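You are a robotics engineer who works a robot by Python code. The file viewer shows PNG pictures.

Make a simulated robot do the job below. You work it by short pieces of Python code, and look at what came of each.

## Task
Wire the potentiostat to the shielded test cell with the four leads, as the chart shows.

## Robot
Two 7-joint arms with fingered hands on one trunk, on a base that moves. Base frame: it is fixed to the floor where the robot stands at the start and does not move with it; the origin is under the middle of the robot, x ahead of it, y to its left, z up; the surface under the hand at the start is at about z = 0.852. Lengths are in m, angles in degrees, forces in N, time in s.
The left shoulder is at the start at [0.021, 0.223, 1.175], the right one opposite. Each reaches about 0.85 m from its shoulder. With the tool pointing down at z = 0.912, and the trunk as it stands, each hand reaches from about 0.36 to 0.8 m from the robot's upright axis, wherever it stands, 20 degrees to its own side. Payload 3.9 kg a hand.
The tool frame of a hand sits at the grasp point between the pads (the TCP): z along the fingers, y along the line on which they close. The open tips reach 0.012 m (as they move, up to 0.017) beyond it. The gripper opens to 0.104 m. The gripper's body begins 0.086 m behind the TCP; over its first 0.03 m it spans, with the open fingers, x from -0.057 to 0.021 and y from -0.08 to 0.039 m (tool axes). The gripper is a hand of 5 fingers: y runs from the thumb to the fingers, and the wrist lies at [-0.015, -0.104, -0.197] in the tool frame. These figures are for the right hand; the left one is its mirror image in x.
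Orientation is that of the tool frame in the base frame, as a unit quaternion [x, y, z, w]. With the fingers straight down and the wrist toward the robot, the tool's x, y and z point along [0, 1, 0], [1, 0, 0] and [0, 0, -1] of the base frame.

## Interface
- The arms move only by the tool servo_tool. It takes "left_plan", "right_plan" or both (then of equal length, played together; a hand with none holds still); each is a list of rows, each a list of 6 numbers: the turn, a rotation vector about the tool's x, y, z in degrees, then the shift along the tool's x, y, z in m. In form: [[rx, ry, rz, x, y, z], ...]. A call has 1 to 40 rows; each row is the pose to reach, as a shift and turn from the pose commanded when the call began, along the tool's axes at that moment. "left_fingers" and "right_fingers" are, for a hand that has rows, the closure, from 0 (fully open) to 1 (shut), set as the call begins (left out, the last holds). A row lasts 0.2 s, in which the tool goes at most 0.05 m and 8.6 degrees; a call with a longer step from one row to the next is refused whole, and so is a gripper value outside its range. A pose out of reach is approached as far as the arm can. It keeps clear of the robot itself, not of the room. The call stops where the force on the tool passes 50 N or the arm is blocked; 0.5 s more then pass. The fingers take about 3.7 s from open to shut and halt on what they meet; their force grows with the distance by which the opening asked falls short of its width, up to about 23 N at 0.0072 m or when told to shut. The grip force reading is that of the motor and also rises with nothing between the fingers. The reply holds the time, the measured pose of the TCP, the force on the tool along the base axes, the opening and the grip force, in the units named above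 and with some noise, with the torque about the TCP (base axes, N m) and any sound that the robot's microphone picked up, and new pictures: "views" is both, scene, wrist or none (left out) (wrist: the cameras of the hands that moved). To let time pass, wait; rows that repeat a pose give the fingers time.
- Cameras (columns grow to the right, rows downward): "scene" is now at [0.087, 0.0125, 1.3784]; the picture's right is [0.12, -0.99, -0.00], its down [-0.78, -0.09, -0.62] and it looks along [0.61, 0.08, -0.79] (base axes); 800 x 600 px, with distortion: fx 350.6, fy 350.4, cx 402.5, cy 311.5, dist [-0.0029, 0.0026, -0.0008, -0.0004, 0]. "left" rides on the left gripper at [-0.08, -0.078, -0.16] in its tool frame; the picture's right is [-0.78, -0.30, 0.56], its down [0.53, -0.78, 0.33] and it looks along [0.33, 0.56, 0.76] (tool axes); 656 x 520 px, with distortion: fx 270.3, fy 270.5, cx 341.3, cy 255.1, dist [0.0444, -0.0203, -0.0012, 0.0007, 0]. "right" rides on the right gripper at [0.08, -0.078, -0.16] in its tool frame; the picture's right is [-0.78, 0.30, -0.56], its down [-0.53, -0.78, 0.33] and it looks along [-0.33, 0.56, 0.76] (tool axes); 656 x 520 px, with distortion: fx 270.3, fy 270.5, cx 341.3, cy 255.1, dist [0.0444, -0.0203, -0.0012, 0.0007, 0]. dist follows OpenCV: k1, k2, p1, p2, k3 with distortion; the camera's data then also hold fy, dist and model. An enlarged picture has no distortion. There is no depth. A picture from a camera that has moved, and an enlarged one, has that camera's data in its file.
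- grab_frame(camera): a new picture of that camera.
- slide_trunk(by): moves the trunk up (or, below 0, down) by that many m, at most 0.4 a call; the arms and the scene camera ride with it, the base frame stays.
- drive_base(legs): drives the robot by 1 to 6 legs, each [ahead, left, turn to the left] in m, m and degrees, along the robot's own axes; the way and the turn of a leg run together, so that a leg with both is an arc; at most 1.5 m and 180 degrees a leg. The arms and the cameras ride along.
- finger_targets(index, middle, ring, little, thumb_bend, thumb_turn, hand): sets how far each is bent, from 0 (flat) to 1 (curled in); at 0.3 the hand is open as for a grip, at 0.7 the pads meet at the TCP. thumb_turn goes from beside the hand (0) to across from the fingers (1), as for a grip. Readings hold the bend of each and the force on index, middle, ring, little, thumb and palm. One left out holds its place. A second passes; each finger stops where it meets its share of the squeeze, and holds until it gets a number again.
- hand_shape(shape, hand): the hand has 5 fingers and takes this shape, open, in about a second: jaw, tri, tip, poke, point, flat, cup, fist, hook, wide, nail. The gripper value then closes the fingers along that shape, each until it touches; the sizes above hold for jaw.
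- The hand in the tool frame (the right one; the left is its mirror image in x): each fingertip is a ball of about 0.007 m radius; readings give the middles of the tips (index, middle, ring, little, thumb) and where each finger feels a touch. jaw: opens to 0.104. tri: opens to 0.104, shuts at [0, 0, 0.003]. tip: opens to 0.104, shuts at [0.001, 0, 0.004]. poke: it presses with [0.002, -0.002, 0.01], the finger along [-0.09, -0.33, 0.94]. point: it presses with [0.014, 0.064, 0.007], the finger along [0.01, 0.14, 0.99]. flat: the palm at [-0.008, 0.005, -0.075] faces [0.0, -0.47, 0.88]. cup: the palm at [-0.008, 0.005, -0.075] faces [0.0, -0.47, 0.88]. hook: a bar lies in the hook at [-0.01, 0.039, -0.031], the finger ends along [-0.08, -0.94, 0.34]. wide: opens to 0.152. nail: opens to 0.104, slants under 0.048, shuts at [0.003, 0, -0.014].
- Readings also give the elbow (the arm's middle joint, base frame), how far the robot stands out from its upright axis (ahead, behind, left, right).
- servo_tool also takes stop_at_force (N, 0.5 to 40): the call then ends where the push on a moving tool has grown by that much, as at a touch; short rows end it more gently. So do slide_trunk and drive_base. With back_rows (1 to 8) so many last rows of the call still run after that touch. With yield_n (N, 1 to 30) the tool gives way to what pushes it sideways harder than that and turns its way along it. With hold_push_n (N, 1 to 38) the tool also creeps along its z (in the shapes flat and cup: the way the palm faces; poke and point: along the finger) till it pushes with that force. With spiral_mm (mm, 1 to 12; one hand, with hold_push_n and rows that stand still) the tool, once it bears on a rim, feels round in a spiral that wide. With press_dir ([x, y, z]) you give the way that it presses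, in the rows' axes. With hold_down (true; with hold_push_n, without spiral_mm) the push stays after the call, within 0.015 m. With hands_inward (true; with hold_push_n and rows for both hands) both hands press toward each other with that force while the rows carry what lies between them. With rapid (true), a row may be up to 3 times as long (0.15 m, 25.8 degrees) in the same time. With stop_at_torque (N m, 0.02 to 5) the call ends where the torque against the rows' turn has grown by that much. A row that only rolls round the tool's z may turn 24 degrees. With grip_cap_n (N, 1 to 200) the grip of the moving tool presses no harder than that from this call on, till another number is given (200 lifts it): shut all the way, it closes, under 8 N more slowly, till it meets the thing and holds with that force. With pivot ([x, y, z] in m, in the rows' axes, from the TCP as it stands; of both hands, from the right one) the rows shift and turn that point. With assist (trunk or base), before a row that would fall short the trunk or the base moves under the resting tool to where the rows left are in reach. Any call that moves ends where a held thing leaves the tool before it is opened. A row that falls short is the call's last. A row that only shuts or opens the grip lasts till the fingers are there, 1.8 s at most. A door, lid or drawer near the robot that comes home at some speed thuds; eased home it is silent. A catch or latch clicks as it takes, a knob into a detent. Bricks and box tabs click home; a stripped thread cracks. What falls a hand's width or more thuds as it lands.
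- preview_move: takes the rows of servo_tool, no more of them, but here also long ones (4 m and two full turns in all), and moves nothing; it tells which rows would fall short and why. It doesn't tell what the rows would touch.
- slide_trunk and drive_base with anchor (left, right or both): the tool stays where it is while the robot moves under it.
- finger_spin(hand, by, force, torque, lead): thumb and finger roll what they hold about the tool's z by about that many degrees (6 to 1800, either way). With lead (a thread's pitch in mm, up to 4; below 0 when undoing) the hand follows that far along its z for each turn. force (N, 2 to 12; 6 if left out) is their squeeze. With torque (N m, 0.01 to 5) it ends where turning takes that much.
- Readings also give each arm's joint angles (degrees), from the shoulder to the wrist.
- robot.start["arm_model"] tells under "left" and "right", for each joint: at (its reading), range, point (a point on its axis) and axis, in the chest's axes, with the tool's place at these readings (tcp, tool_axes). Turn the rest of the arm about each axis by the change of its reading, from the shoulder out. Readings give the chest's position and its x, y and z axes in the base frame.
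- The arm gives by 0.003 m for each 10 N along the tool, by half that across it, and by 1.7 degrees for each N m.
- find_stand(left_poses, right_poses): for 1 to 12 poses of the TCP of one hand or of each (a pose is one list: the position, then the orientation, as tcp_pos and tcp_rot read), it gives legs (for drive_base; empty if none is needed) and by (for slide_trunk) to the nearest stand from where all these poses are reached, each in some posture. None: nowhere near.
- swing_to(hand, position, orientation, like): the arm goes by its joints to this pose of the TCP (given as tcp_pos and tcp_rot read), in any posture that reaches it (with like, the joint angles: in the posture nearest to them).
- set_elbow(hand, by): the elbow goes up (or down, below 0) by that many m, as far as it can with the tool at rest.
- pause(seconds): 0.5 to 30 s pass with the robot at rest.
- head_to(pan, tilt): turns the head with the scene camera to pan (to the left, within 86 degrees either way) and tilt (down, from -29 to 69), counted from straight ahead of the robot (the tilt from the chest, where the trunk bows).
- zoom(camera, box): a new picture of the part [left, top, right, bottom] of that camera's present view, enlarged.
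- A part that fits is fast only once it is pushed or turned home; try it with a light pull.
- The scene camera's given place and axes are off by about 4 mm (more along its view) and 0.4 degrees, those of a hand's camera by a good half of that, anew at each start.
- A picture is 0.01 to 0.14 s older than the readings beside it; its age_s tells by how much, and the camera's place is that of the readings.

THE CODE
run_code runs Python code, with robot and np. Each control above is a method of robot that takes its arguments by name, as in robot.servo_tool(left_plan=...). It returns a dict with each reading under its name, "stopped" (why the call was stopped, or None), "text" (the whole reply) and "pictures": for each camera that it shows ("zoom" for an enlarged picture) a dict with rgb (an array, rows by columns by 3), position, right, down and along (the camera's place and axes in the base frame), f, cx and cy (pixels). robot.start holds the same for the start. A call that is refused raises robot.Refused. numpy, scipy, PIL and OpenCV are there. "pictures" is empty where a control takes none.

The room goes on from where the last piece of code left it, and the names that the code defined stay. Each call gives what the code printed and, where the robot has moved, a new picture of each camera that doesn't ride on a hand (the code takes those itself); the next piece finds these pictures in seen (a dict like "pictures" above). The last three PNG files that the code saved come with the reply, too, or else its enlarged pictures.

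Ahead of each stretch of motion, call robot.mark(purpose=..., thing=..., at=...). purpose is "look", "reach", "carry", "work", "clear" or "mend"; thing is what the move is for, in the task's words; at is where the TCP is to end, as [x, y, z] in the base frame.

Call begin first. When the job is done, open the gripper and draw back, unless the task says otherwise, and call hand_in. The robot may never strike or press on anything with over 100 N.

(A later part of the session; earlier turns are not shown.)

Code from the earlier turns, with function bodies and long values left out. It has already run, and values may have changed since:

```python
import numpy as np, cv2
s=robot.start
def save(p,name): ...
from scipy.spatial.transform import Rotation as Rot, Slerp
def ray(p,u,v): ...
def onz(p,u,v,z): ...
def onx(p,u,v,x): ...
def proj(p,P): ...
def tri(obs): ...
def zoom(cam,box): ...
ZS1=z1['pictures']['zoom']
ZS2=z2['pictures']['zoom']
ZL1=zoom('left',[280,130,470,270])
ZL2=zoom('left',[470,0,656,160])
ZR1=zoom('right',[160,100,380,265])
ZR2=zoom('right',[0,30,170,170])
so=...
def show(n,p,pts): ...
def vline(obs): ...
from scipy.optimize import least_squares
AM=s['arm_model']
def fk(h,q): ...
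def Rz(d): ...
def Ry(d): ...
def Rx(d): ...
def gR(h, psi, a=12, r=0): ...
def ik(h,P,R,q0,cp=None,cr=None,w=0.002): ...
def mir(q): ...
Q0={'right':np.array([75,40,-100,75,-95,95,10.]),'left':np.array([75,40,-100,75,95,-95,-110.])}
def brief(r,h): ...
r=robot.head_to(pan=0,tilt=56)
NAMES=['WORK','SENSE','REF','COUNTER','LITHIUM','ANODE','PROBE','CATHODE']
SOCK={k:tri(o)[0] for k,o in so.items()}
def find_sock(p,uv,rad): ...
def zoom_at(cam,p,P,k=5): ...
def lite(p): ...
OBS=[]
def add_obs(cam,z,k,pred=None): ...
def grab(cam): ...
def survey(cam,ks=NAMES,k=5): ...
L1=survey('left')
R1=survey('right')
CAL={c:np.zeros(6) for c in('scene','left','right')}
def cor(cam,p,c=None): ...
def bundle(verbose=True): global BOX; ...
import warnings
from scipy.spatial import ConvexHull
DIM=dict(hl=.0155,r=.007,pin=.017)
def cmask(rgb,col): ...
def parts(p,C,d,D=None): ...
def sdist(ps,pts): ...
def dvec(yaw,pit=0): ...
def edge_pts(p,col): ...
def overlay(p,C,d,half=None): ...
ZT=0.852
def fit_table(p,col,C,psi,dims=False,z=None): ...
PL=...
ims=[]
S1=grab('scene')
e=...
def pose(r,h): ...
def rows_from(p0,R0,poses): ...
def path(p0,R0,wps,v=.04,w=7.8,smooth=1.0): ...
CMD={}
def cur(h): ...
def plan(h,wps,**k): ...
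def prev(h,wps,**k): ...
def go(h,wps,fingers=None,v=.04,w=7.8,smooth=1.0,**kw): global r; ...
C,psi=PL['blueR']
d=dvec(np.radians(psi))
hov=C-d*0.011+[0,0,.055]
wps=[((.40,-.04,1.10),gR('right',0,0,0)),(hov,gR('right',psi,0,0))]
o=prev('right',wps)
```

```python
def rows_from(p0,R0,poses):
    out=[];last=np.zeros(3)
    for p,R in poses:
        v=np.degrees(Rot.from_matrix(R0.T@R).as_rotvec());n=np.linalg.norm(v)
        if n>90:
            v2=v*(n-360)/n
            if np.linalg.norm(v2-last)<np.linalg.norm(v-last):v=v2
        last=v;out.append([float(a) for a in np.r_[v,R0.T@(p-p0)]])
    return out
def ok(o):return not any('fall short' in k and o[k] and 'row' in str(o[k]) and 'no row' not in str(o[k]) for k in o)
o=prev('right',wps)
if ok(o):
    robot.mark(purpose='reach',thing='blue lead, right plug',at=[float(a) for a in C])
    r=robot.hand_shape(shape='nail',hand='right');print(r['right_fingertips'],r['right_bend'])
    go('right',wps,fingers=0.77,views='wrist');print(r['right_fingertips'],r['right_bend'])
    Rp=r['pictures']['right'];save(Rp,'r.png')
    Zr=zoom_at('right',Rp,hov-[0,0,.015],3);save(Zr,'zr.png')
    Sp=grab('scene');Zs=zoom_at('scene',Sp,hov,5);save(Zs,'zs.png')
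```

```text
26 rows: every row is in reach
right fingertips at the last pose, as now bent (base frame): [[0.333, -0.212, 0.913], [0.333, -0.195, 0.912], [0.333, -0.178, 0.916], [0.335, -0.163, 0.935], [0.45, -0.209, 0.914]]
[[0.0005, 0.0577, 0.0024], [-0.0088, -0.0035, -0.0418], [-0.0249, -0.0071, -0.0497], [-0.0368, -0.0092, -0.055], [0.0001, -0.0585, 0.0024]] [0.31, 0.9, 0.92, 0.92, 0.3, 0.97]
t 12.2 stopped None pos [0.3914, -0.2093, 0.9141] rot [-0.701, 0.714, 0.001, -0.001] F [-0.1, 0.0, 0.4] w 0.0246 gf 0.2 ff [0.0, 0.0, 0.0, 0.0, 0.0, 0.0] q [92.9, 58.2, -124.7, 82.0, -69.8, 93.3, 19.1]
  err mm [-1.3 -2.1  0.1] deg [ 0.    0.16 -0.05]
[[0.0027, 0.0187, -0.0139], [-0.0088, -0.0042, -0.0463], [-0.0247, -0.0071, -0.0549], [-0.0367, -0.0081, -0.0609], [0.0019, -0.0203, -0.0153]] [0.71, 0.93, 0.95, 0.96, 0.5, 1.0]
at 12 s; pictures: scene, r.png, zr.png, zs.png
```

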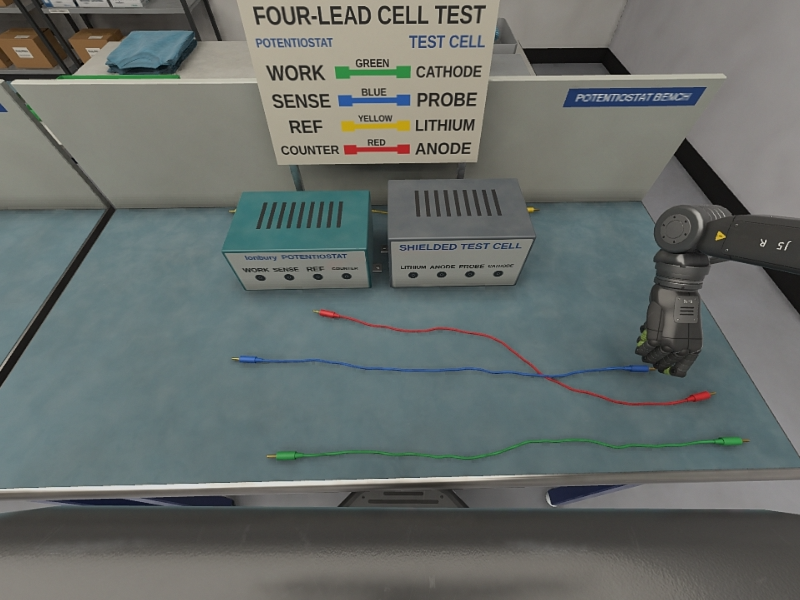

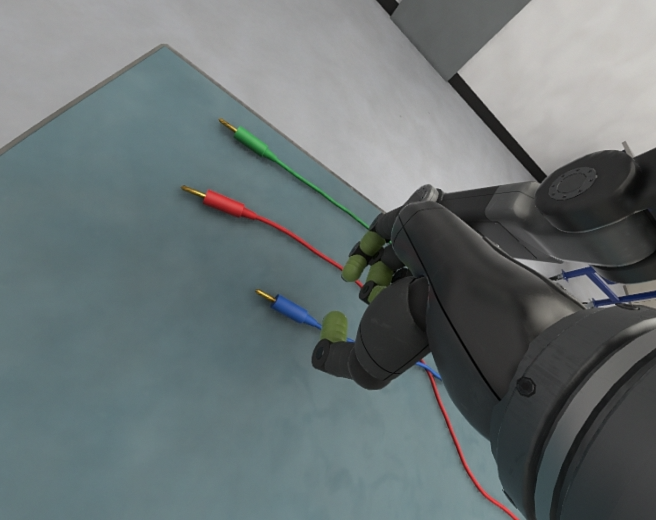

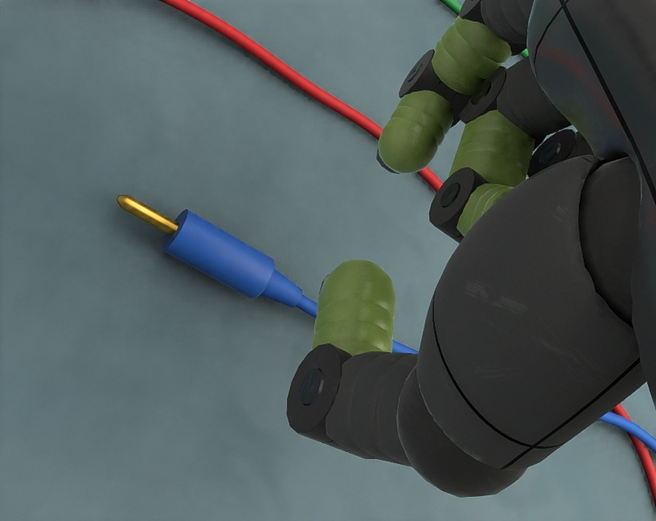

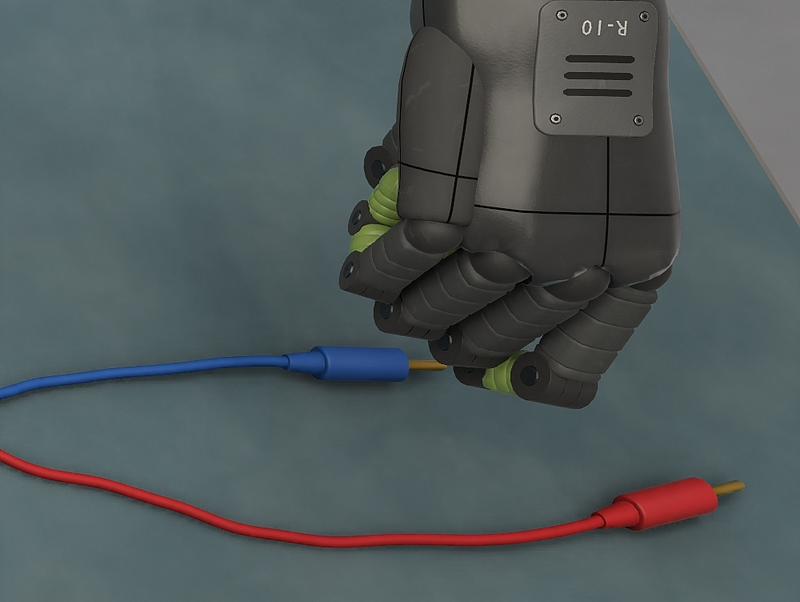

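```python
g=robot.grab_frame(camera='right');print(g.keys());Rp2=g['pictures']['right']
print(Rp['position'],Rp2['position'])
# camera-in-tool (nominal) from the start readings
MOUNT={}
for h in('left','right'):
    p,R=pose(s,h);c=s['pictures'][h];MOUNT[h]=(R.T@(c['position']-p),R.T@np.array([c['right'],c['down'],c['along']]).T);print(h,MOUNT[h])
p,R=pose(r,'right');print(R.T@(Rp['position']-p),R.T@np.array([Rp['right'],Rp['down'],Rp['along']]).T)
print([grab('right')['position'] for i in range(3)])
ims=[]
for k in('blueR','redR','greenR'):
    z=cor('right',zoom_at('right',Rp2,PL[k][0],4))
    C_,psi_,dm,e=fit_table(z,k[:-1],*PL[k],z=.858);print(k,C_,round(psi_,1),round(e,2),PL[k])
    ims.append(overlay(z,C_,dvec(np.radians(psi_)),200))
save(np.hstack(ims),'o.png')
Zt=zoom('right',[300,250,410,340]);im=Zt['rgb'].copy()
tips=np.array(r['right_fingertips'])[[0,4]]@R.T+p
for q,c in((Zt,(255,0,0)),(cor('right',Zt),(255,255,255))):
    for P in tips:
        u,v=proj(q,P)[0];cv2.circle(im,(int(u),int(v)),int(q['f']*.0072/np.linalg.norm(P-q['position'])),c,1)
save(im,'t.png')
```

```text
dict_keys(['stopped', 'text', 'taken', 'pictures'])
[ 0.4684 -0.29    1.0749] [ 0.4684 -0.29    1.0749]
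left (array([-0.0786, -0.0771, -0.1596]), array([[-0.776 ,  0.5338,  0.3358],
       [-0.2943, -0.7775,  0.5556],
       [ 0.5577,  0.3324,  0.7605]]))
right (array([ 0.0795, -0.0765, -0.1605]), array([[-0.7758, -0.5356, -0.3336],
       [ 0.298 , -0.7769,  0.5546],
       [-0.5563,  0.3309,  0.7624]]))
[ 0.0793 -0.078  -0.161 ] [[-0.7769 -0.5344 -0.333 ]
 [ 0.2958 -0.7767  0.5562]
 [-0.5558  0.3336  0.7615]]
[array([ 0.4684, -0.29  ,  1.0749]), array([ 0.4684, -0.29  ,  1.0749]), array([ 0.4684, -0.29  ,  1.0749])]
blueR [ 0.3908 -0.2202  0.858 ] -91.3 0.28 (array([ 0.3925, -0.2182,  0.859 ]), np.float64(-91.00053633888778))
redR [ 0.3356 -0.3113  0.858 ] -76.9 0.19 (array([ 0.3384, -0.3093,  0.859 ]), np.float64(-76.47746903384194))
greenR [ 0.2573 -0.3257  0.858 ] -88.3 0.22 (array([ 0.2613, -0.3241,  0.859 ]), np.float64(-87.74410678732102))
at 12 s; pictures: o.png, t.png
```

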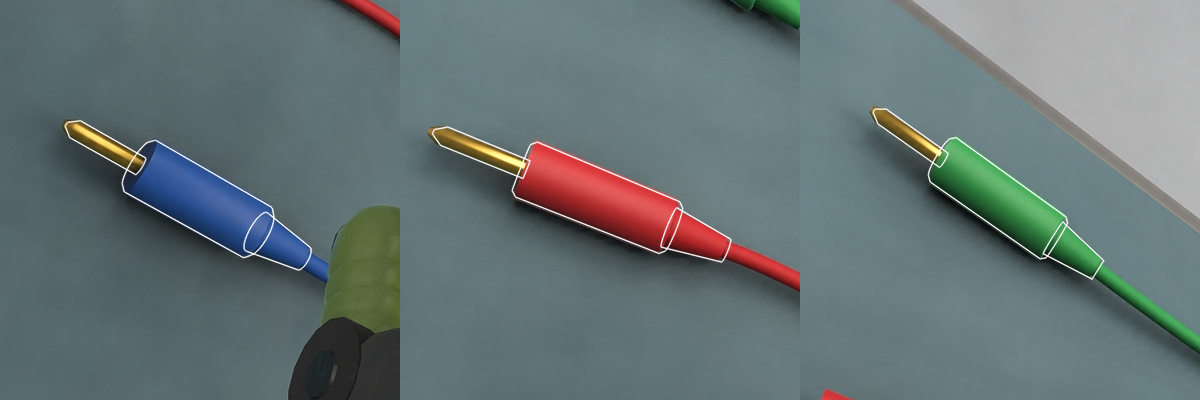

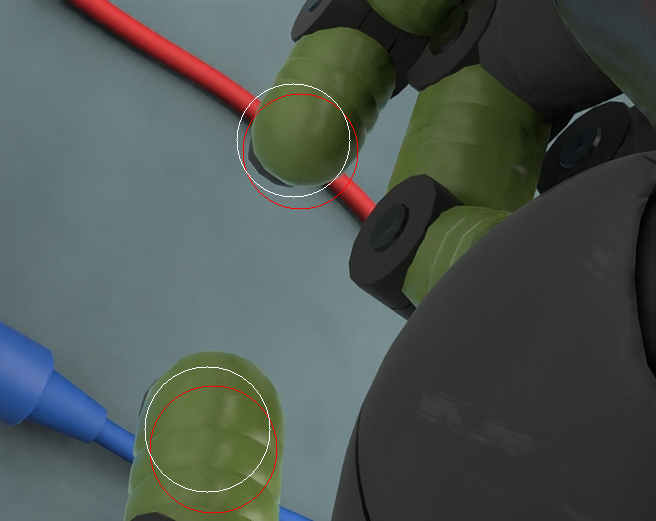

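```python
Mr=Rot.from_matrix(np.array([[-0.7762,-0.5346,-0.3341],[0.296,-0.777,0.5555],[-0.5566,0.3323,0.7615]])).as_matrix();Fx=np.diag([-1.,1,1])
MOUNT={'right':(np.array([.0797,-.0777,-.1603]),Mr),'left':(np.array([-.0797,-.0777,-.1603]),Fx@Mr@Fx)}
def tool(h,c=None):
    c=c or grab(h);A=Rot.from_matrix(np.array([c['right'],c['down'],c['along']]).T).as_matrix()
    R=A@MOUNT[h][1].T;return np.array(c['position'])-R@MOUNT[h][0],R
LM={}
def obs_plug(cam,p,k,kz=4,name=None):
    z0=zoom_at(cam,p,PL[k][0],kz);z=cor(cam,z0)
    C_,psi_,dm,e=fit_table(z,k[:-1],*PL[k],z=ZT+.006)
    if name is not None:
        u,v=proj(z,C_)[0];OBS.append((cam,lite(z0),name,u,v));LM.setdefault(name,C_)
    print(cam,k,C_,round(psi_,1),round(e,2));return C_,psi_,overlay(z,C_,dvec(np.radians(psi_)),170)
def bundle(verbose=True):
    global BOX
    lk=list(LM)
    def socks(x):
        S={}
        for b in range(2):
            cx,cy,cz,yaw,pitch=x[18+5*b:23+5*b]
            for i in range(4):S[NAMES[4*b+i]]=np.array([cx,cy,cz])+(1.5-i)*pitch*np.array([-np.sin(yaw),np.cos(yaw),0])
        for i,k in enumerate(lk):S[k]=np.array([x[29+2*i],x[30+2*i],x[28]])
        return S
    pre=[]
    for cam,p,k,u,v in OBS:
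        A=np.array([p['right'],p['down'],p['along']]).T;o,d=ray(p,u,v);pre.append((list(CAL).index(cam),A,o,A.T@d,k))
    I=np.array([a[0] for a in pre]);A=np.array([a[1] for a in pre]);O=np.array([a[2] for a in pre]);D=np.array([a[3] for a in pre])
    def f(x):
        S=socks(x);Rs=np.array([cv2.Rodrigues(x[6*i+3:6*i+6].copy())[0] for i in range(3)]);ts=x[:18].reshape(3,6)[:,:3]
        w=np.array([S[a[4]] for a in pre])-O-np.einsum('nij,nj->ni',A,ts[I]);dd=np.einsum('nij,njk,nk->ni',A,Rs[I],D)
        res=np.cross(dd,w)/(0.00015+0.0003*np.linalg.norm(w,axis=1))[:,None]
        return np.r_[res.ravel(),x[:6]/[.003,.003,.005,.006,.006,.006],x[6:12]/[.002,.002,.004,.004,.004,.004],x[12:18]/[.002,.002,.004,.004,.004,.004]]
    x0=np.r_[np.concatenate(list(CAL.values())),BOX.ravel(),.858,np.ravel([LM[k][:2] for k in lk])]
    o=least_squares(f,x0,x_scale=1e-3,loss='soft_l1',f_scale=1.5);x=o.x
    sd=np.sqrt(np.diag(np.linalg.pinv(o.jac.T@o.jac)))
    for i,c in enumerate(CAL):CAL[c]=x[6*i:6*i+6]
    S=socks(x);SOCK.update({k:S[k] for k in NAMES});LM.update({k:S[k] for k in lk});BOX=x[18:28].reshape(2,5)
    e=np.linalg.norm(o.fun[:-18].reshape(-1,3),axis=1)
    print('n',len(OBS),'rms',np.sqrt((e**2).mean()).round(2),'max',e.max().round(2),'plug z',x[28].round(4))
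    if verbose:
        for c in CAL:print(c,CAL[c][:3]*1000,np.degrees(CAL[c][3:]))
        print(BOX,'\nsd',sd[18:29]*1000)
    return e
Sp=grab('scene')
for k in('redR','greenR'):
    obs_plug('scene',Sp,k,6,k);obs_plug('right',Rp2,k,4,k)
e=bundle()
C,psi,im=obs_plug('right',Rp2,'blueR');PL['blueR']=(C,psi)
print(tool('right'),CMD['right'])
def cur(h):return CMD.get(h) or tool(h)
def grasp_pose(h,C,psi,a=4,back=.008):
    R=gR(h,psi,a,0);mid=np.array(r[h+'_fingertips'])[[0,4]].mean(0);mid[2]=-.012
    P=C-dvec(np.radians(psi))*back-R@mid;P[2]=ZT+.002
    return P,R
P,Rg=grasp_pose('right',C,psi);print(P)
go('right',[(P+[0,0,.02],Rg),(P,Rg)],v=[.025,.015],smooth=.7)
go('right',[(P,Rg)],smooth=2,hold_push_n=3,views='wrist')
print(r['text']);print(tool('right'))
Zr=zoom('right',[245,225,409,355]);save(Zr,'zr.png')
Sp=grab('scene');Zs=zoom_at('scene',Sp,C,6);save(Zs,'zs.png')
```

```text
scene redR [ 0.339  -0.3105  0.858 ] -76.5 0.23
right redR [ 0.3356 -0.3113  0.858 ] -76.9 0.2
scene greenR [ 0.2617 -0.3252  0.858 ] -87.8 0.17
right greenR [ 0.2573 -0.3257  0.858 ] -88.3 0.23
n 46 rms 0.49 max 1.39 plug z 0.8598
scene [-2.9879  1.4766 -3.8387] [-0.2764 -0.1282 -0.2103]
left [0.7956 0.518  3.7938] [ 0.1277 -0.1835  0.1225]
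right [ 2.2023  0.9694 -5.2321] [-0.1375 -0.1861 -0.1673]
[[0.5784 0.4369 0.8972 0.0305 0.0602]
 [0.5882 0.1159 0.8974 0.0308 0.0602]] 
sd [1.2513 1.0621 2.165  1.627  0.088  1.0372 0.9927 2.2147 1.712  0.0923 2.7178]
right blueR [ 0.3912 -0.2192  0.858 ] -91.3 0.31
(array([ 0.3916, -0.2091,  0.9148]), array([[-0.0181, -0.9998, -0.0036],
       [-0.9998,  0.0182, -0.0013],
       [ 0.0013,  0.0036, -1.    ]])) (array([ 0.3927, -0.2072,  0.914 ]), array([[-0.0175, -0.9998,  0.    ],
       [-0.9998,  0.0175,  0.    ],
       [ 0.    ,  0.    , -1.    ]]))
[ 0.3906 -0.2098  0.854 ]
t 13.7 stopped None pos [0.3906, -0.2107, 0.8547] rot [-0.699, 0.714, -0.023, -0.027] F [-0.5, 0.9, -0.1] w 0.0246 gf 0.2 ff [0.0, 0.1, 0.0, 0.1, 0.0, 0.0] q [82.7, 54.1, -121.8, 76.5, -74.1, 88.3, 20.7]
  err mm [ 0.  -0.9  0.7] deg [-0.05  0.28  0.08]
t 14.9 stopped None pos [0.3889, -0.2108, 0.8502] rot [-0.699, 0.714, -0.023, -0.027] F [0.0, -0.2, 0.1] w 0.0246 gf 0.1 ff [0.1, 0.0, 0.0, 0.0, 0.0, 0.1] q [82.1, 53.7, -121.8, 75.8, -74.1, 87.8, 20.5]
  err mm [-1.7 -1.  -3.8] deg [-0.05  0.28  0.08]
time_s: 14.9
left_tcp_pos: [0.3756, 0.6851, 1.2492]
left_tcp_rot: [0.707, 0.707, 0.0, 0.001]
left_wrist_force: [0.2, 0.2, 0.0]
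left_mean force: [0.15, -0.2, 0.12]
left_wrist_torque: [-0.03, -0.01, 0.01]
left_grip_width: 0.1033
left_finger_force: 0.1
left_shape: jaw
left_bend: [0.3, 0.3, 0.3, 0.3, 0.3, 0.97]
left_finger forces: [0.0, 0.0, 0.0, 0.1, 0.0, 0.1]
left_fingertips: [[-0.006, 0.0585, 0.003], [0.011, 0.0594, 0.0038], [0.0278, 0.0611, 0.0006], [0.043, 0.0579, -0.0192], [0.0004, -0.0586, 0.0021]]
left_joint angles: [15.7, 76.3, 34.0, 114.4, 83.1, -106.1, 17.0]
left_elbow: [0.0936, 0.7649, 1.2119]
right_tcp_pos: [0.3889, -0.2108, 0.8502]
right_tcp_rot: [-0.699, 0.714, -0.023, -0.027]
right_wrist_force: [0.0, -0.2, 0.1]
right_mean force: [-0.11, 0.04, -0.33]
right_wrist_torque: [0.0, -0.01, 0.0]
right_grip_width: 0.0246
right_finger_force: 0.1
right_shape: nail
right_bend: [0.71, 0.93, 0.95, 0.96, 0.5, 1.0]
right_finger forces: [0.1, 0.0, 0.0, 0.0, 0.0, 0.1]
right_fingertips: [[0.0027, 0.0187, -0.0139], [-0.0088, -0.0042, -0.0463], [-0.0247, -0.0071, -0.0549], [-0.0367, -0.0081, -0.0609], [0.0019, -0.0203, -0.0153]]
right_joint angles: [82.1, 53.7, -121.8, 75.8, -74.1, 87.8, 20.5]
right_elbow: [0.2653, -0.254, 1.2322]
right joints allow a turn about the tool's z of: [140.0, -140.0]
trunk travel left (down, up): [-0.385, 0.006]
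robot x, y, heading: [0.0523, 0.2243, 0.1]
stands out: [0.503, 0.306, 0.611, 0.55]
chest position: [0.0213, 0.2229, 1.2697]
chest axes: [[1.0, 0.0014, -0.0009], [-0.0014, 1.0, -0.0004], [0.0009, 0.0004, 1.0]]
head pan, tilt: [0.1, 55.9]
(array([ 0.3898, -0.2114,  0.8502]), array([[-0.0221, -0.9997, -0.0043],
       [-0.9974,  0.0224, -0.0679],
       [ 0.0679,  0.0028, -0.9977]]))
at 15 s; pictures: scene, zr.png, zs.png
```

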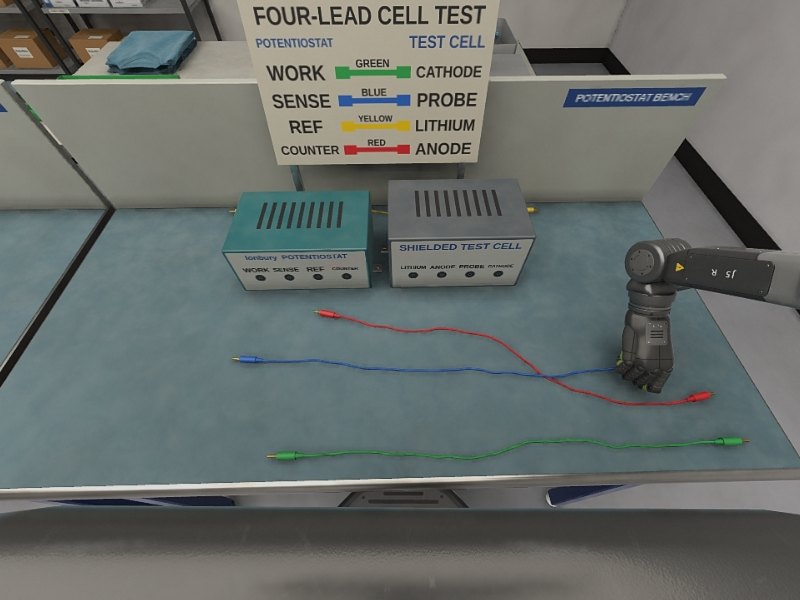

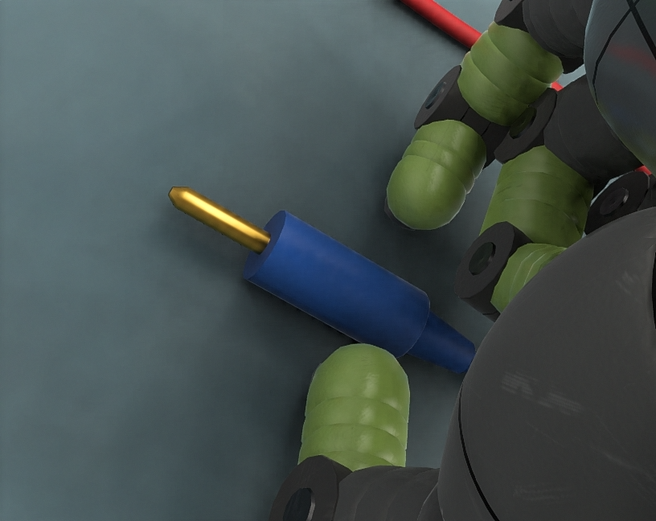

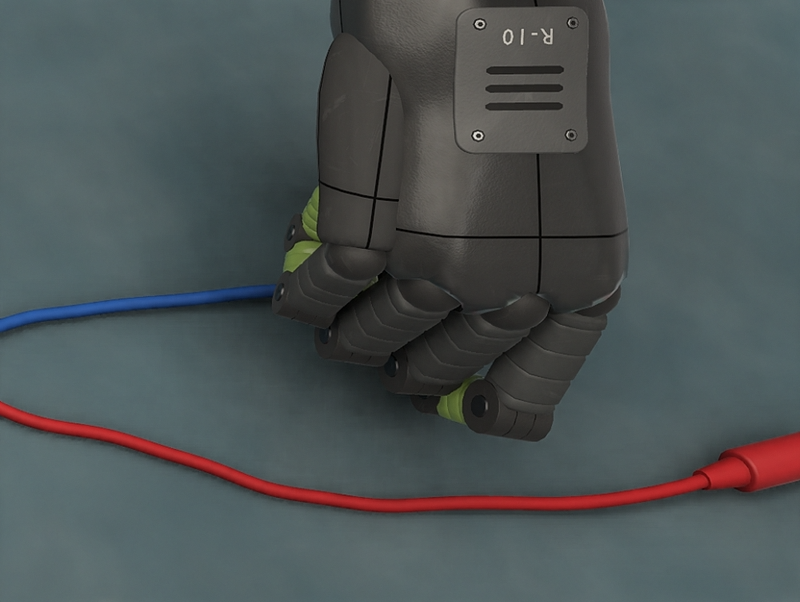

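```python
def still(h,n,**kw):
    global r
    f=kw.pop('fingers',None);a={h+'_plan':kw.pop('rows',None) or [[0.]*6]*n}
    if f is not None:a[h+'_fingers']=f
    r=robot.servo_tool(**a,**kw)
    if 'hold_push_n' in kw or r['stopped'] or any(any(x) for x in a[h+'_plan']):CMD[h]=None
    brief(r,h);print('  meanF',r.get(h+'_mean force'),'tool',tool(h)[0]);extra(r);return r
STD=set(r.keys())|{'left joints allow a turn about the tool\'s z of'}
def extra(r):
    for k in r:
        if k not in STD:print('  *',k,r[k])
still('right',0,rows=[[0,0,0,0,0,.002]]+[[0,0,0,0,0,.003]]*4,hold_push_n=3)
if r['right_wrist_force'][2]>1.5:
    still('right',3,fingers=1,hold_push_n=3,grip_cap_n=5)
    print(r['right_fingertips'])
Zr=zoom('right',[245,225,409,355]);save(Zr,'zr.png')
```

```text
t 16.1 stopped None pos [0.3887, -0.2111, 0.8445] rot [-0.699, 0.714, -0.023, -0.024] F [0.2, 0.0, 2.6] w 0.0246 gf 0.0 ff [0.1, 0.0, 0.0, 0.0, 3.2, 0.1] q [81.3, 53.4, -121.7, 75.2, -74.2, 87.2, 20.1]
  meanF [0.39, -0.44, 2.93] tool [ 0.3888 -0.2132  0.8452]
  * right_touch [None, None, None, None, [-0.0019, -0.0207, -0.0071]]
t 18.0 stopped None pos [0.3877, -0.2124, 0.8442] rot [-0.699, 0.714, -0.023, -0.027] F [-0.4, 0.3, 3.5] w 0.0096 gf 5.5 ff [5.6, 0.1, 0.1, 0.0, 4.9, 0.0] q [81.3, 53.3, -121.8, 75.1, -74.1, 87.3, 20.1]
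  meanF [-0.45, -0.22, 2.96] tool [ 0.3889 -0.212   0.8448]
  * right_touch [[0.0038, 0.0084, -0.0123], None, None, None, [0.0017, -0.0073, -0.0128]]
[[0.0035, 0.0111, -0.0142], [-0.0091, -0.0042, -0.0549], [-0.024, -0.0069, -0.0619], [-0.0352, -0.0067, -0.0664], [0.0028, -0.0133, -0.0147]]
at 18 s; pictures: scene, zr.png
```

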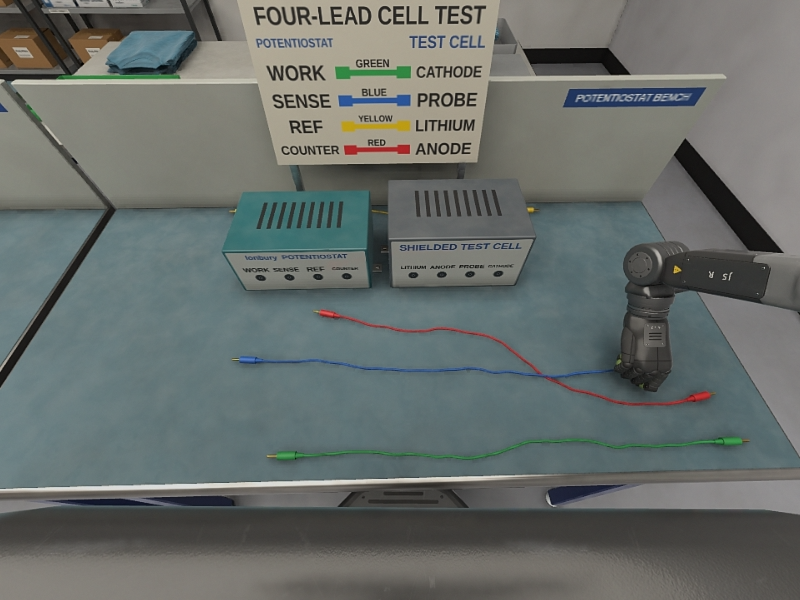

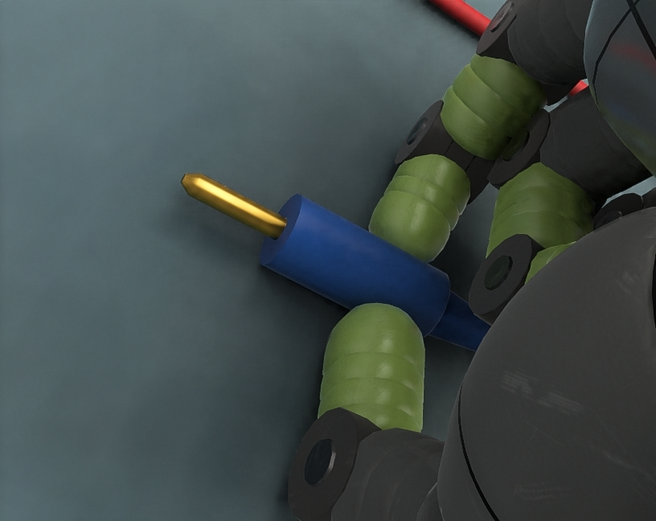

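```python
def to_tool_cam(q,T):
    p,R=T;o=dict(q);o['position']=R.T@(q['position']-p)
    for k in('right','down','along'):o[k]=R.T@q[k]
    return o
BOXH={'right':[245,225,409,355],'left':[273,225,437,355]}
def fit_hand(h,col,views,x0=None,a=4):
    # plug centre and axis in the tool frame, from calibrated views and the fingertips
    T=tool(h);vs=[to_tool_cam(v,T) for v in views];sg=1 if h=='right' else -1
    tips=np.array(r[h+'_fingertips'])[[0,4]];mid=tips.mean(0)
    x=np.r_[mid+[sg*.008,0,0],0,np.radians(a)] if x0 is None else np.array(x0)
    def cd(x):return x[:3],dvec(x[3],x[4])*[sg,1,1]
    def ep(v):
        g=cv2.cvtColor(cv2.GaussianBlur(v['rgb'],(0,0),0.8),cv2.COLOR_RGB2HSV).astype(int)
        gold=((g[...,0]>12)&(g[...,0]<28)&(g[...,1]>70)).astype(np.uint8)
        m=cv2.morphologyEx((gold if col=='yellow' else cmask(v['rgb'],col))|gold,cv2.MORPH_CLOSE,np.ones((3,3),np.uint8))
        cs,_=cv2.findContours(m,cv2.RETR_EXTERNAL,cv2.CHAIN_APPROX_NONE)
        cs=[c[:,0] for c in cs if len(c)>25]
        return np.vstack(cs).astype(float) if cs else np.zeros((0,2))
    pts=[ep(v) for v in vs];mms=[v['f']*.001/((mid-v['position'])@v['along']) for v in vs]
    for gate in(6,3,1.2):
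        qs=[p_[np.abs(sdist(parts(v,*cd(x)),p_))<gate*m] for v,p_,m in zip(vs,pts,mms)]
        def f(x):
            C,d=cd(x);res=np.concatenate([(sdist(parts(v,C,d),q)+.3)/m for v,q,m in zip(vs,qs,mms)])
            c=gate/4;res=np.sign(res)*c*np.sqrt(np.log1p((res/c)**2))
            at=C+d*((mid-C)@d)
            return np.r_[res,(at[1]-mid[1])*1000*1.5,(at[2]-mid[2])*1000*.7,x[3]*10,(x[4]-np.radians(a))*4]
        o=least_squares(f,x,x_scale=[.001]*3+[.03]*2);x=o.x
    C,d=cd(x);tip=C+d*(DIM['hl']+DIM['pin'])
    print('in hand: C',(C*1000).round(1),'yaw %.1f pitch %.1f'%tuple(np.degrees(x[3:])),'tip',(tip*1000).round(1),'res',np.median(np.abs(o.fun)).round(2),[len(q) for q in qs])
    save(np.hstack([overlay(v,C,d,230) for v in vs]),'o.png')
    return x,C,d,tip
DIM.update(r=.0061,pin=.0175)
fh=fit_hand('right','blue',[cor('right',Zr)])
p,R=tool('right')
robot.mark(purpose='carry',thing='blue lead, plug to PROBE',at=[.53,.085,.885])
go('right',[(p+[0,0,.032],R)],v=.008,smooth=.5,grip_cap_n=15)
print(r['right_fingertips'],r.get('right_touch'))
Zr=zoom('right',BOXH['right']);save(Zr,'zr.png')
Sp=grab('scene');Zs=zoom_at('scene',Sp,p+[0,0,.04],6);save(Zs,'zs.png')
fh=fit_hand('right','blue',[cor('right',Zr)])
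```

```text
in hand: C [ 10.1  -1.7 -17. ] yaw -6.3 pitch -4.4 tip [ 43.3  -5.4 -19.6] res 0.21 [631]
t 19.5 stopped None pos [0.39, -0.2111, 0.8746] rot [-0.699, 0.714, -0.024, -0.026] F [0.6, 0.3, 0.1] w 0.0073 gf 15.1 ff [12.2, 0.1, 0.0, 0.0, 12.1, 0.0] q [85.1, 56.0, -121.1, 79.2, -74.5, 90.7, 21.8]
  err mm [ 1.1  0.9 -2.2] deg [-0.03 -0.1  -0.02]
[[0.0041, 0.0101, -0.0143], [-0.0091, -0.0018, -0.0577], [-0.0244, -0.0051, -0.0645], [-0.0362, -0.0063, -0.0698], [0.0019, -0.0125, -0.0158]] [[0.0036, 0.0058, -0.0138], None, None, None, [0.0024, -0.0072, -0.0144]]
in hand: C [  9.8  -1.7 -16.6] yaw -6.7 pitch -2.8 tip [ 43.1  -5.7 -18.2] res 0.16 [627]
at 20 s; pictures: scene, zr.png, zs.png, o.png
```

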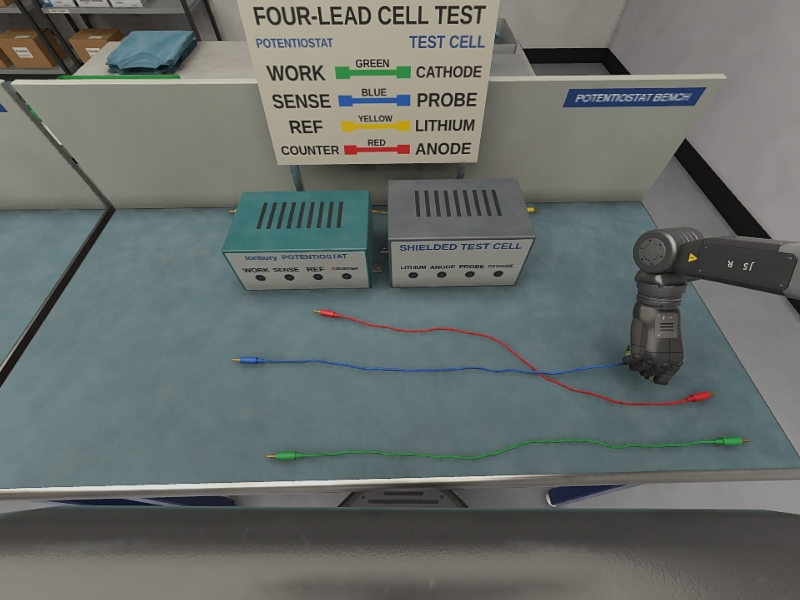

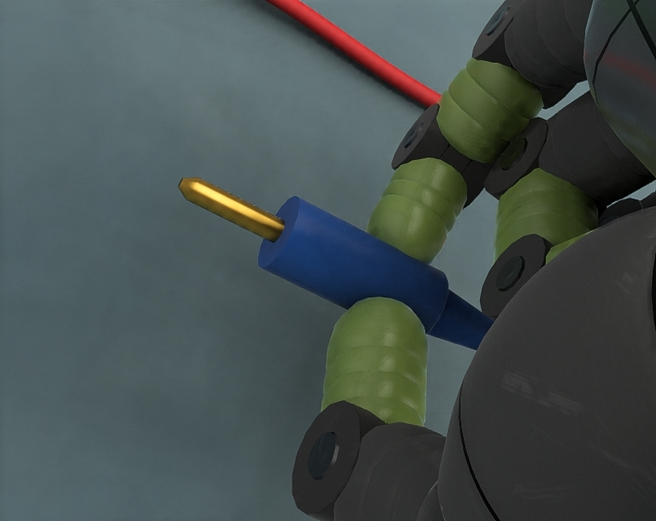

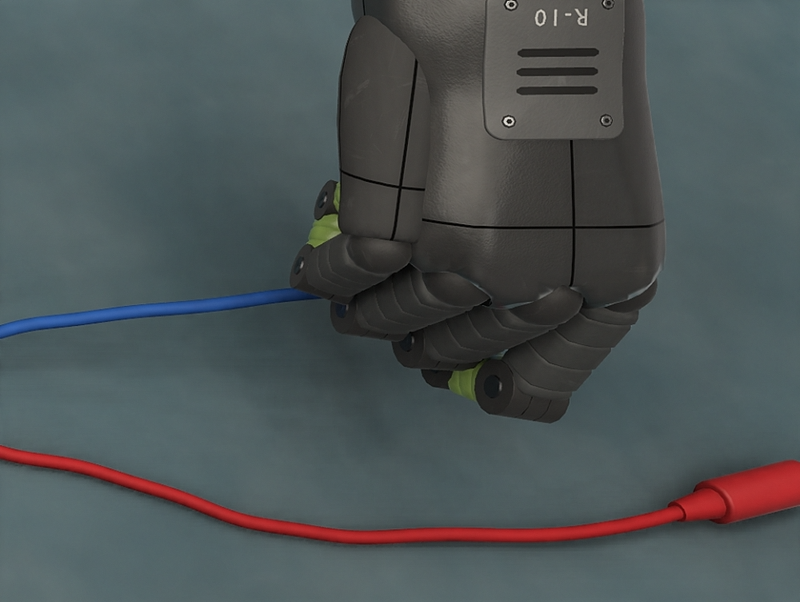

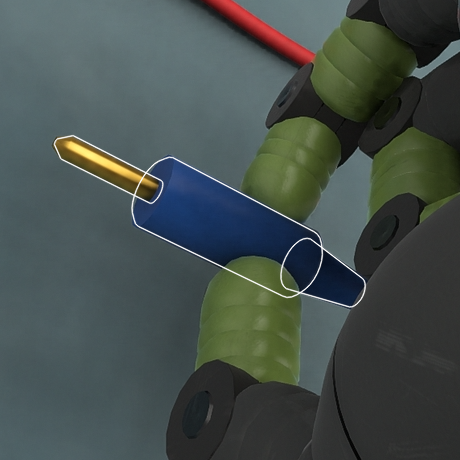

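```python
NYAW=1.75;NV=dvec(np.radians(NYAW))
def ins_pose(h,sock,fh,gap,roll=0,dz=0,dy=0):
    x,C,d,tip=fh;R0=gR(h,NYAW,0,roll);d0=R0@d
    ax=np.cross(d0,NV);R=Rot.from_rotvec(ax/np.linalg.norm(ax)*np.arccos(d0@NV)).as_matrix()@R0
    return SOCK[sock]-NV*gap+[0,dy,dz]-R@tip,R
Pi,Ri=ins_pose('right','PROBE',fh,.05,10)
p,R=cur('right')
wps=[((.42,-.10,.925),gR('right',-55,2,4)),((.46,.03,.915),gR('right',-15,0,9)),(Pi,Ri)]
if ok(prev('right',wps)):
    go('right',wps,v=.035)
    print(r['right_fingertips'],r.get('right_touch'))
    Rp=survey('right');save(Rp,'r.png')
    Zr=zoom('right',BOXH['right']);save(Zr,'zr.png')
    fh=fit_hand('right','blue',[cor('right',Zr)])
CP=np.array(r['chest position']);CR=np.array(r['chest axes']).T
PW=np.array([.46,.50,1.03]);RW=gR('left',87,4,0)
q1,e,m,el=ik('left',PW,RW,Q0['left']);print(q1,e,m)
q0=np.array(r['left_joint angles'])
for t in np.linspace(0,1,11):
    p_,R_,pts=fk('left',q0+(q1-q0)*t);print(round(t,1),(CP+CR@p_).round(2),(CP+CR@pts[5]).round(2),(CP+CR@pts[3]).round(2))
```

```text
14 rows: every row is in reach
right fingertips at the last pose, as now bent (base frame): [[0.5, 0.073, 0.892], [0.49, 0.078, 0.939], [0.475, 0.081, 0.947], [0.463, 0.082, 0.953], [0.5, 0.094, 0.898]]
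t 23.3 stopped None pos [0.4955, 0.0841, 0.8815] rot [0.995, -0.043, -0.031, -0.086] F [0.1, 0.1, 0.2] w 0.0072 gf 15.2 ff [13.0, 0.0, 0.0, 0.0, 12.7, 0.0] q [85.6, 17.7, -116.9, 83.1, -96.2, 88.6, -18.2]
  err mm [ 0.7 -1.2  0.1] deg [-0.06  0.08 -0.21]
[[0.0041, 0.0101, -0.0143], [-0.0091, -0.0018, -0.0577], [-0.0245, -0.0045, -0.0659], [-0.0372, -0.0057, -0.0712], [0.0019, -0.0125, -0.0158]] [[0.0032, 0.0066, -0.0149], None, None, None, [0.0027, -0.0061, -0.0138]]
right saw []
in hand: C [  9.7  -1.8 -16.6] yaw -6.3 pitch -2.4 tip [ 43.   -5.5 -18. ] res 0.17 [628]
[ 102.2658   37.442  -118.8843   81.1039  -58.049   103.2584   36.1145] 1.8020299983588142e-06 11.741573190919382
0.0 [0.38 0.68 1.25] [0.27 0.7  1.45] [0.09 0.77 1.21]
0.1 [0.48 0.69 1.26] [0.32 0.7  1.41] [0.12 0.76 1.19]
0.2 [0.56 0.69 1.27] [0.36 0.69 1.38] [0.14 0.75 1.18]
0.3 [0.63 0.66 1.3 ] [0.41 0.66 1.35] [0.17 0.74 1.18]
0.4 [0.67 0.58 1.33] [0.45 0.62 1.32] [0.2  0.73 1.18]
0.5 [0.68 0.48 1.34] [0.48 0.58 1.3 ] [0.23 0.71 1.19]
0.6 [0.65 0.37 1.31] [0.51 0.54 1.27] [0.26 0.7  1.2 ]
0.7 [0.59 0.29 1.23] [0.53 0.5  1.26] [0.28 0.68 1.22]
0.8 [0.53 0.28 1.13] [0.54 0.47 1.24] [0.3  0.66 1.25]
0.9 [0.48 0.36 1.04] [0.55 0.46 1.23] [0.32 0.65 1.28]
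1.0 [0.46 0.5  1.03] [0.56 0.47 1.23] [0.33 0.63 1.32]
at 23 s; pictures: scene, r.png, zr.png, o.png
```

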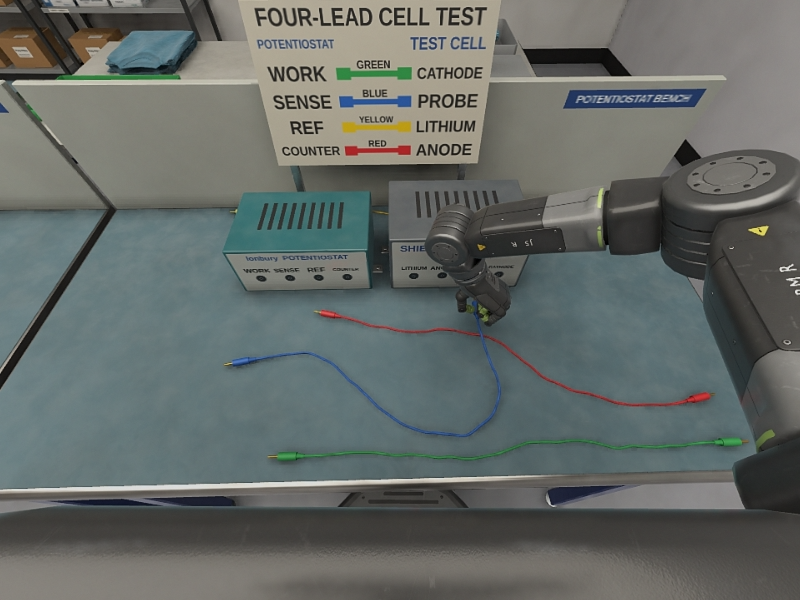

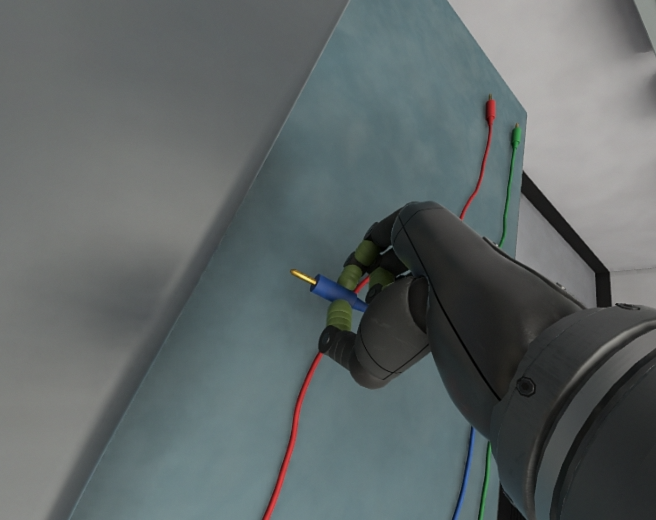

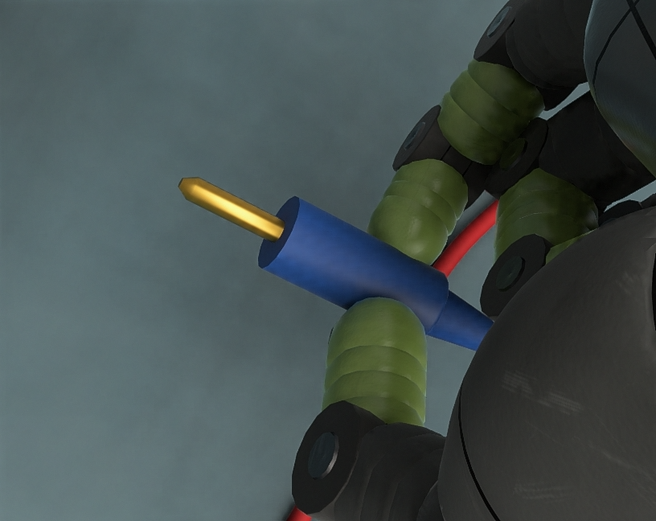

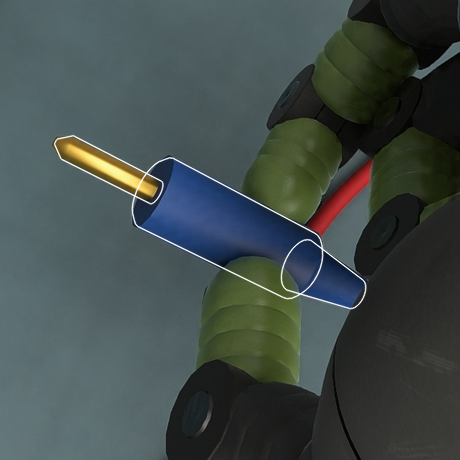

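```python
Sp=grab('scene')
PL['blueL']=(onz(cor('scene',Sp),241,361,.858),100);C_,psi_,im=obs_plug('scene',Sp,'blueL',6);PL['blueL']=(C_,psi_)
def virt(h,P,R):
    c=dict(lite(s['pictures'][h]));c['position']=np.array(P)+R@MOUNT[h][0];c['right'],c['down'],c['along']=(R@MOUNT[h][1]).T;return c
for P in[(.46,.5,1.03),(.42,.51,1.03),(.42,.51,1.1),(.45,.45,1.05),(.42,.45,1.05)]:
    for ps in(87,100):
        c=virt('left',P,gR('left',ps,4,0));print(P,ps,c['position'],proj(c,[SOCK['PROBE'],SOCK['PROBE']-NV*.06]).round(0).ravel())
from scipy.optimize import minimize
PW=np.array([.42,.50,1.06]);RW=gR('left',psi_,4,0)
q1,e,m,el=ik('left',PW,RW,Q0['left']);print(q1,e,m)
def jpath(h,qa,qb,n=9):return np.array([CP+CR@fk(h,qa+(qb-qa)*t)[0] for t in np.linspace(0,1,n)])
def dev(P):
    d=P[-1]-P[0];t=np.clip((P-P[0])@d/(d@d),0,1);return np.linalg.norm(P-P[0]-np.outer(t,d),axis=1).max()
A=jpath('left',q0,q1,11);print(A.round(2),dev(A))
def cost(qv):
    A=jpath('left',q0,qv,7);B=jpath('left',qv,q1,7);P=np.vstack([A,B])
    L=np.linalg.norm(np.diff(P,axis=0),axis=1).sum()
    pen=np.maximum(.44-P[:,1],0).sum()+np.maximum(P[:,0]-.66,0).sum()+np.maximum(1.05-P[:,2],0).sum()+max(dev(A)-.15,0)+max(dev(B)-.15,0)
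    return L+10*pen+.002*(np.linalg.norm(qv-q0)+np.linalg.norm(q1-qv))
rg=np.array(AM['left']['range'])
o=minimize(cost,(q0+q1)/2,method='Powell',bounds=list(zip(rg[:,0]+8,rg[:,1]-8)),options=dict(maxfev=2500));qv=o.x
print(qv,o.fun);A=jpath('left',q0,qv);B=jpath('left',qv,q1);print(A.round(2),dev(A),B.round(2),dev(B))
Zs=zoom_at('scene',Sp,[.49,.085,.9],6);save(overlay(to_tool_cam(cor('scene',Zs),tool('right')),fh[1],fh[2]),'zs.png')
```

```text
scene blueL [0.4018 0.5379 0.858 ] 102.4 0.24
(0.46, 0.5, 1.03) 87 [0.5412 0.5642 1.1955] [162. 595. 161. 533.]
(0.46, 0.5, 1.03) 100 [0.5247 0.5808 1.1955] [154. 503. 160. 451.]
(0.42, 0.51, 1.03) 87 [0.5012 0.5742 1.1955] [161. 638. 156. 576.]
(0.42, 0.51, 1.03) 100 [0.4847 0.5908 1.1955] [144. 541. 151. 486.]
(0.42, 0.51, 1.1) 87 [0.5012 0.5742 1.2655] [210. 609. 205. 552.]
(0.42, 0.51, 1.1) 100 [0.4847 0.5908 1.2655] [192. 522. 195. 473.]
(0.45, 0.45, 1.05) 87 [0.5312 0.5142 1.2155] [204. 590. 200. 527.]
(0.45, 0.45, 1.05) 100 [0.5147 0.5308 1.2155] [189. 507. 193. 453.]
(0.42, 0.45, 1.05) 87 [0.5012 0.5142 1.2155] [208. 624. 201. 557.]
(0.42, 0.45, 1.05) 100 [0.4847 0.5308 1.2155] [186. 536. 191. 479.]
[ 100.7433   47.834  -108.7526   90.9539  -55.1514  104.1999   55.7611] 3.7561945794054997e-06 10.80009182017578
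[[0.38 0.68 1.25]
 [0.47 0.69 1.27]
 [0.55 0.69 1.3 ]
 [0.61 0.66 1.34]
 [0.64 0.59 1.38]
 [0.64 0.49 1.39]
 [0.61 0.39 1.36]
 [0.55 0.32 1.28]
 [0.5  0.31 1.18]
 [0.45 0.38 1.09]
 [0.42 0.5  1.06]] 0.3523834902077011
[ 29.2849 115.0607 -47.5962 116.45    31.7114  35.5101  51.1622] 1.318925621333956
[[0.38 0.68 1.25]
 [0.44 0.68 1.26]
 [0.49 0.67 1.27]
 [0.53 0.67 1.28]
 [0.55 0.65 1.28]
 [0.55 0.63 1.28]
 [0.54 0.61 1.26]
 [0.5  0.6  1.23]
 [0.44 0.58 1.2 ]] 0.1453375940293823 [[0.44 0.58 1.2 ]
 [0.43 0.56 1.19]
 [0.42 0.53 1.17]
 [0.41 0.49 1.14]
 [0.39 0.46 1.11]
 [0.38 0.44 1.08]
 [0.38 0.44 1.06]
 [0.39 0.46 1.05]
 [0.42 0.5  1.06]] 0.07352160579757508
at 23 s; pictures: zs.png
```

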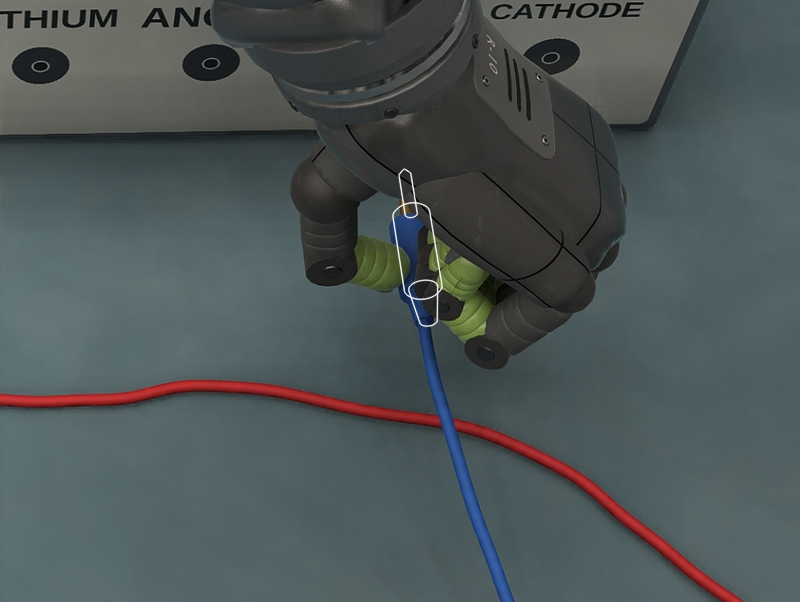

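```python
def swing(h,P,R,like):
    global r
    r=robot.swing_to(hand=h,position=[float(a) for a in P],orientation=[float(a) for a in Rot.from_matrix(R).as_quat()],like=[float(a) for a in like]);CMD[h]=None;brief(r,h);extra(r)
PW=np.array([.45,.52,1.05]);RW=gR('left',105,4,0)
q1,e,m,el=ik('left',PW,RW,Q0['left']);print(q1,e,m)
robot.mark(purpose='reach',thing='blue lead, left plug',at=[.402,.53,.845])
try:
    swing('left',PW,RW,q1)
except robot.Refused as ex:
    print('refused',ex)
    p_,R_,_=fk('left',qv);swing('left',CP+CR@p_,CR@R_,qv);swing('left',PW,RW,q1)
Lp=survey('left');save(Lp,'l.png')
T=tool('right');Zl=zoom_at('left',Lp,T[0]+T[1]@fh[3],5);save(overlay(to_tool_cam(cor('left',Zl),T),fh[1],fh[2]),'zl.png')
```

```text
[ 100.4949   45.402  -111.7495   81.3615  -55.127   104.644    50.12  ] 2.0316369022250312e-06 10.35597372299506
t 29.8 stopped None pos [0.4506, 0.5199, 1.051] rot [0.793, -0.609, -0.028, -0.02] F [-1.7, 0.2, -0.2] w 0.1037 gf 0.0 ff [0.0, 0.1, 0.0, 0.0, 0.0, 0.1] q [103.0, 45.0, -115.1, 82.0, -53.3, 103.4, 49.6]
  * right_touch [[0.0036, 0.0062, -0.0142], None, None, None, [0.0037, -0.0072, -0.0137]]
left saw ['WORK', 'SENSE', 'REF', 'COUNTER']
at 30 s; pictures: scene, l.png, zl.png
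```

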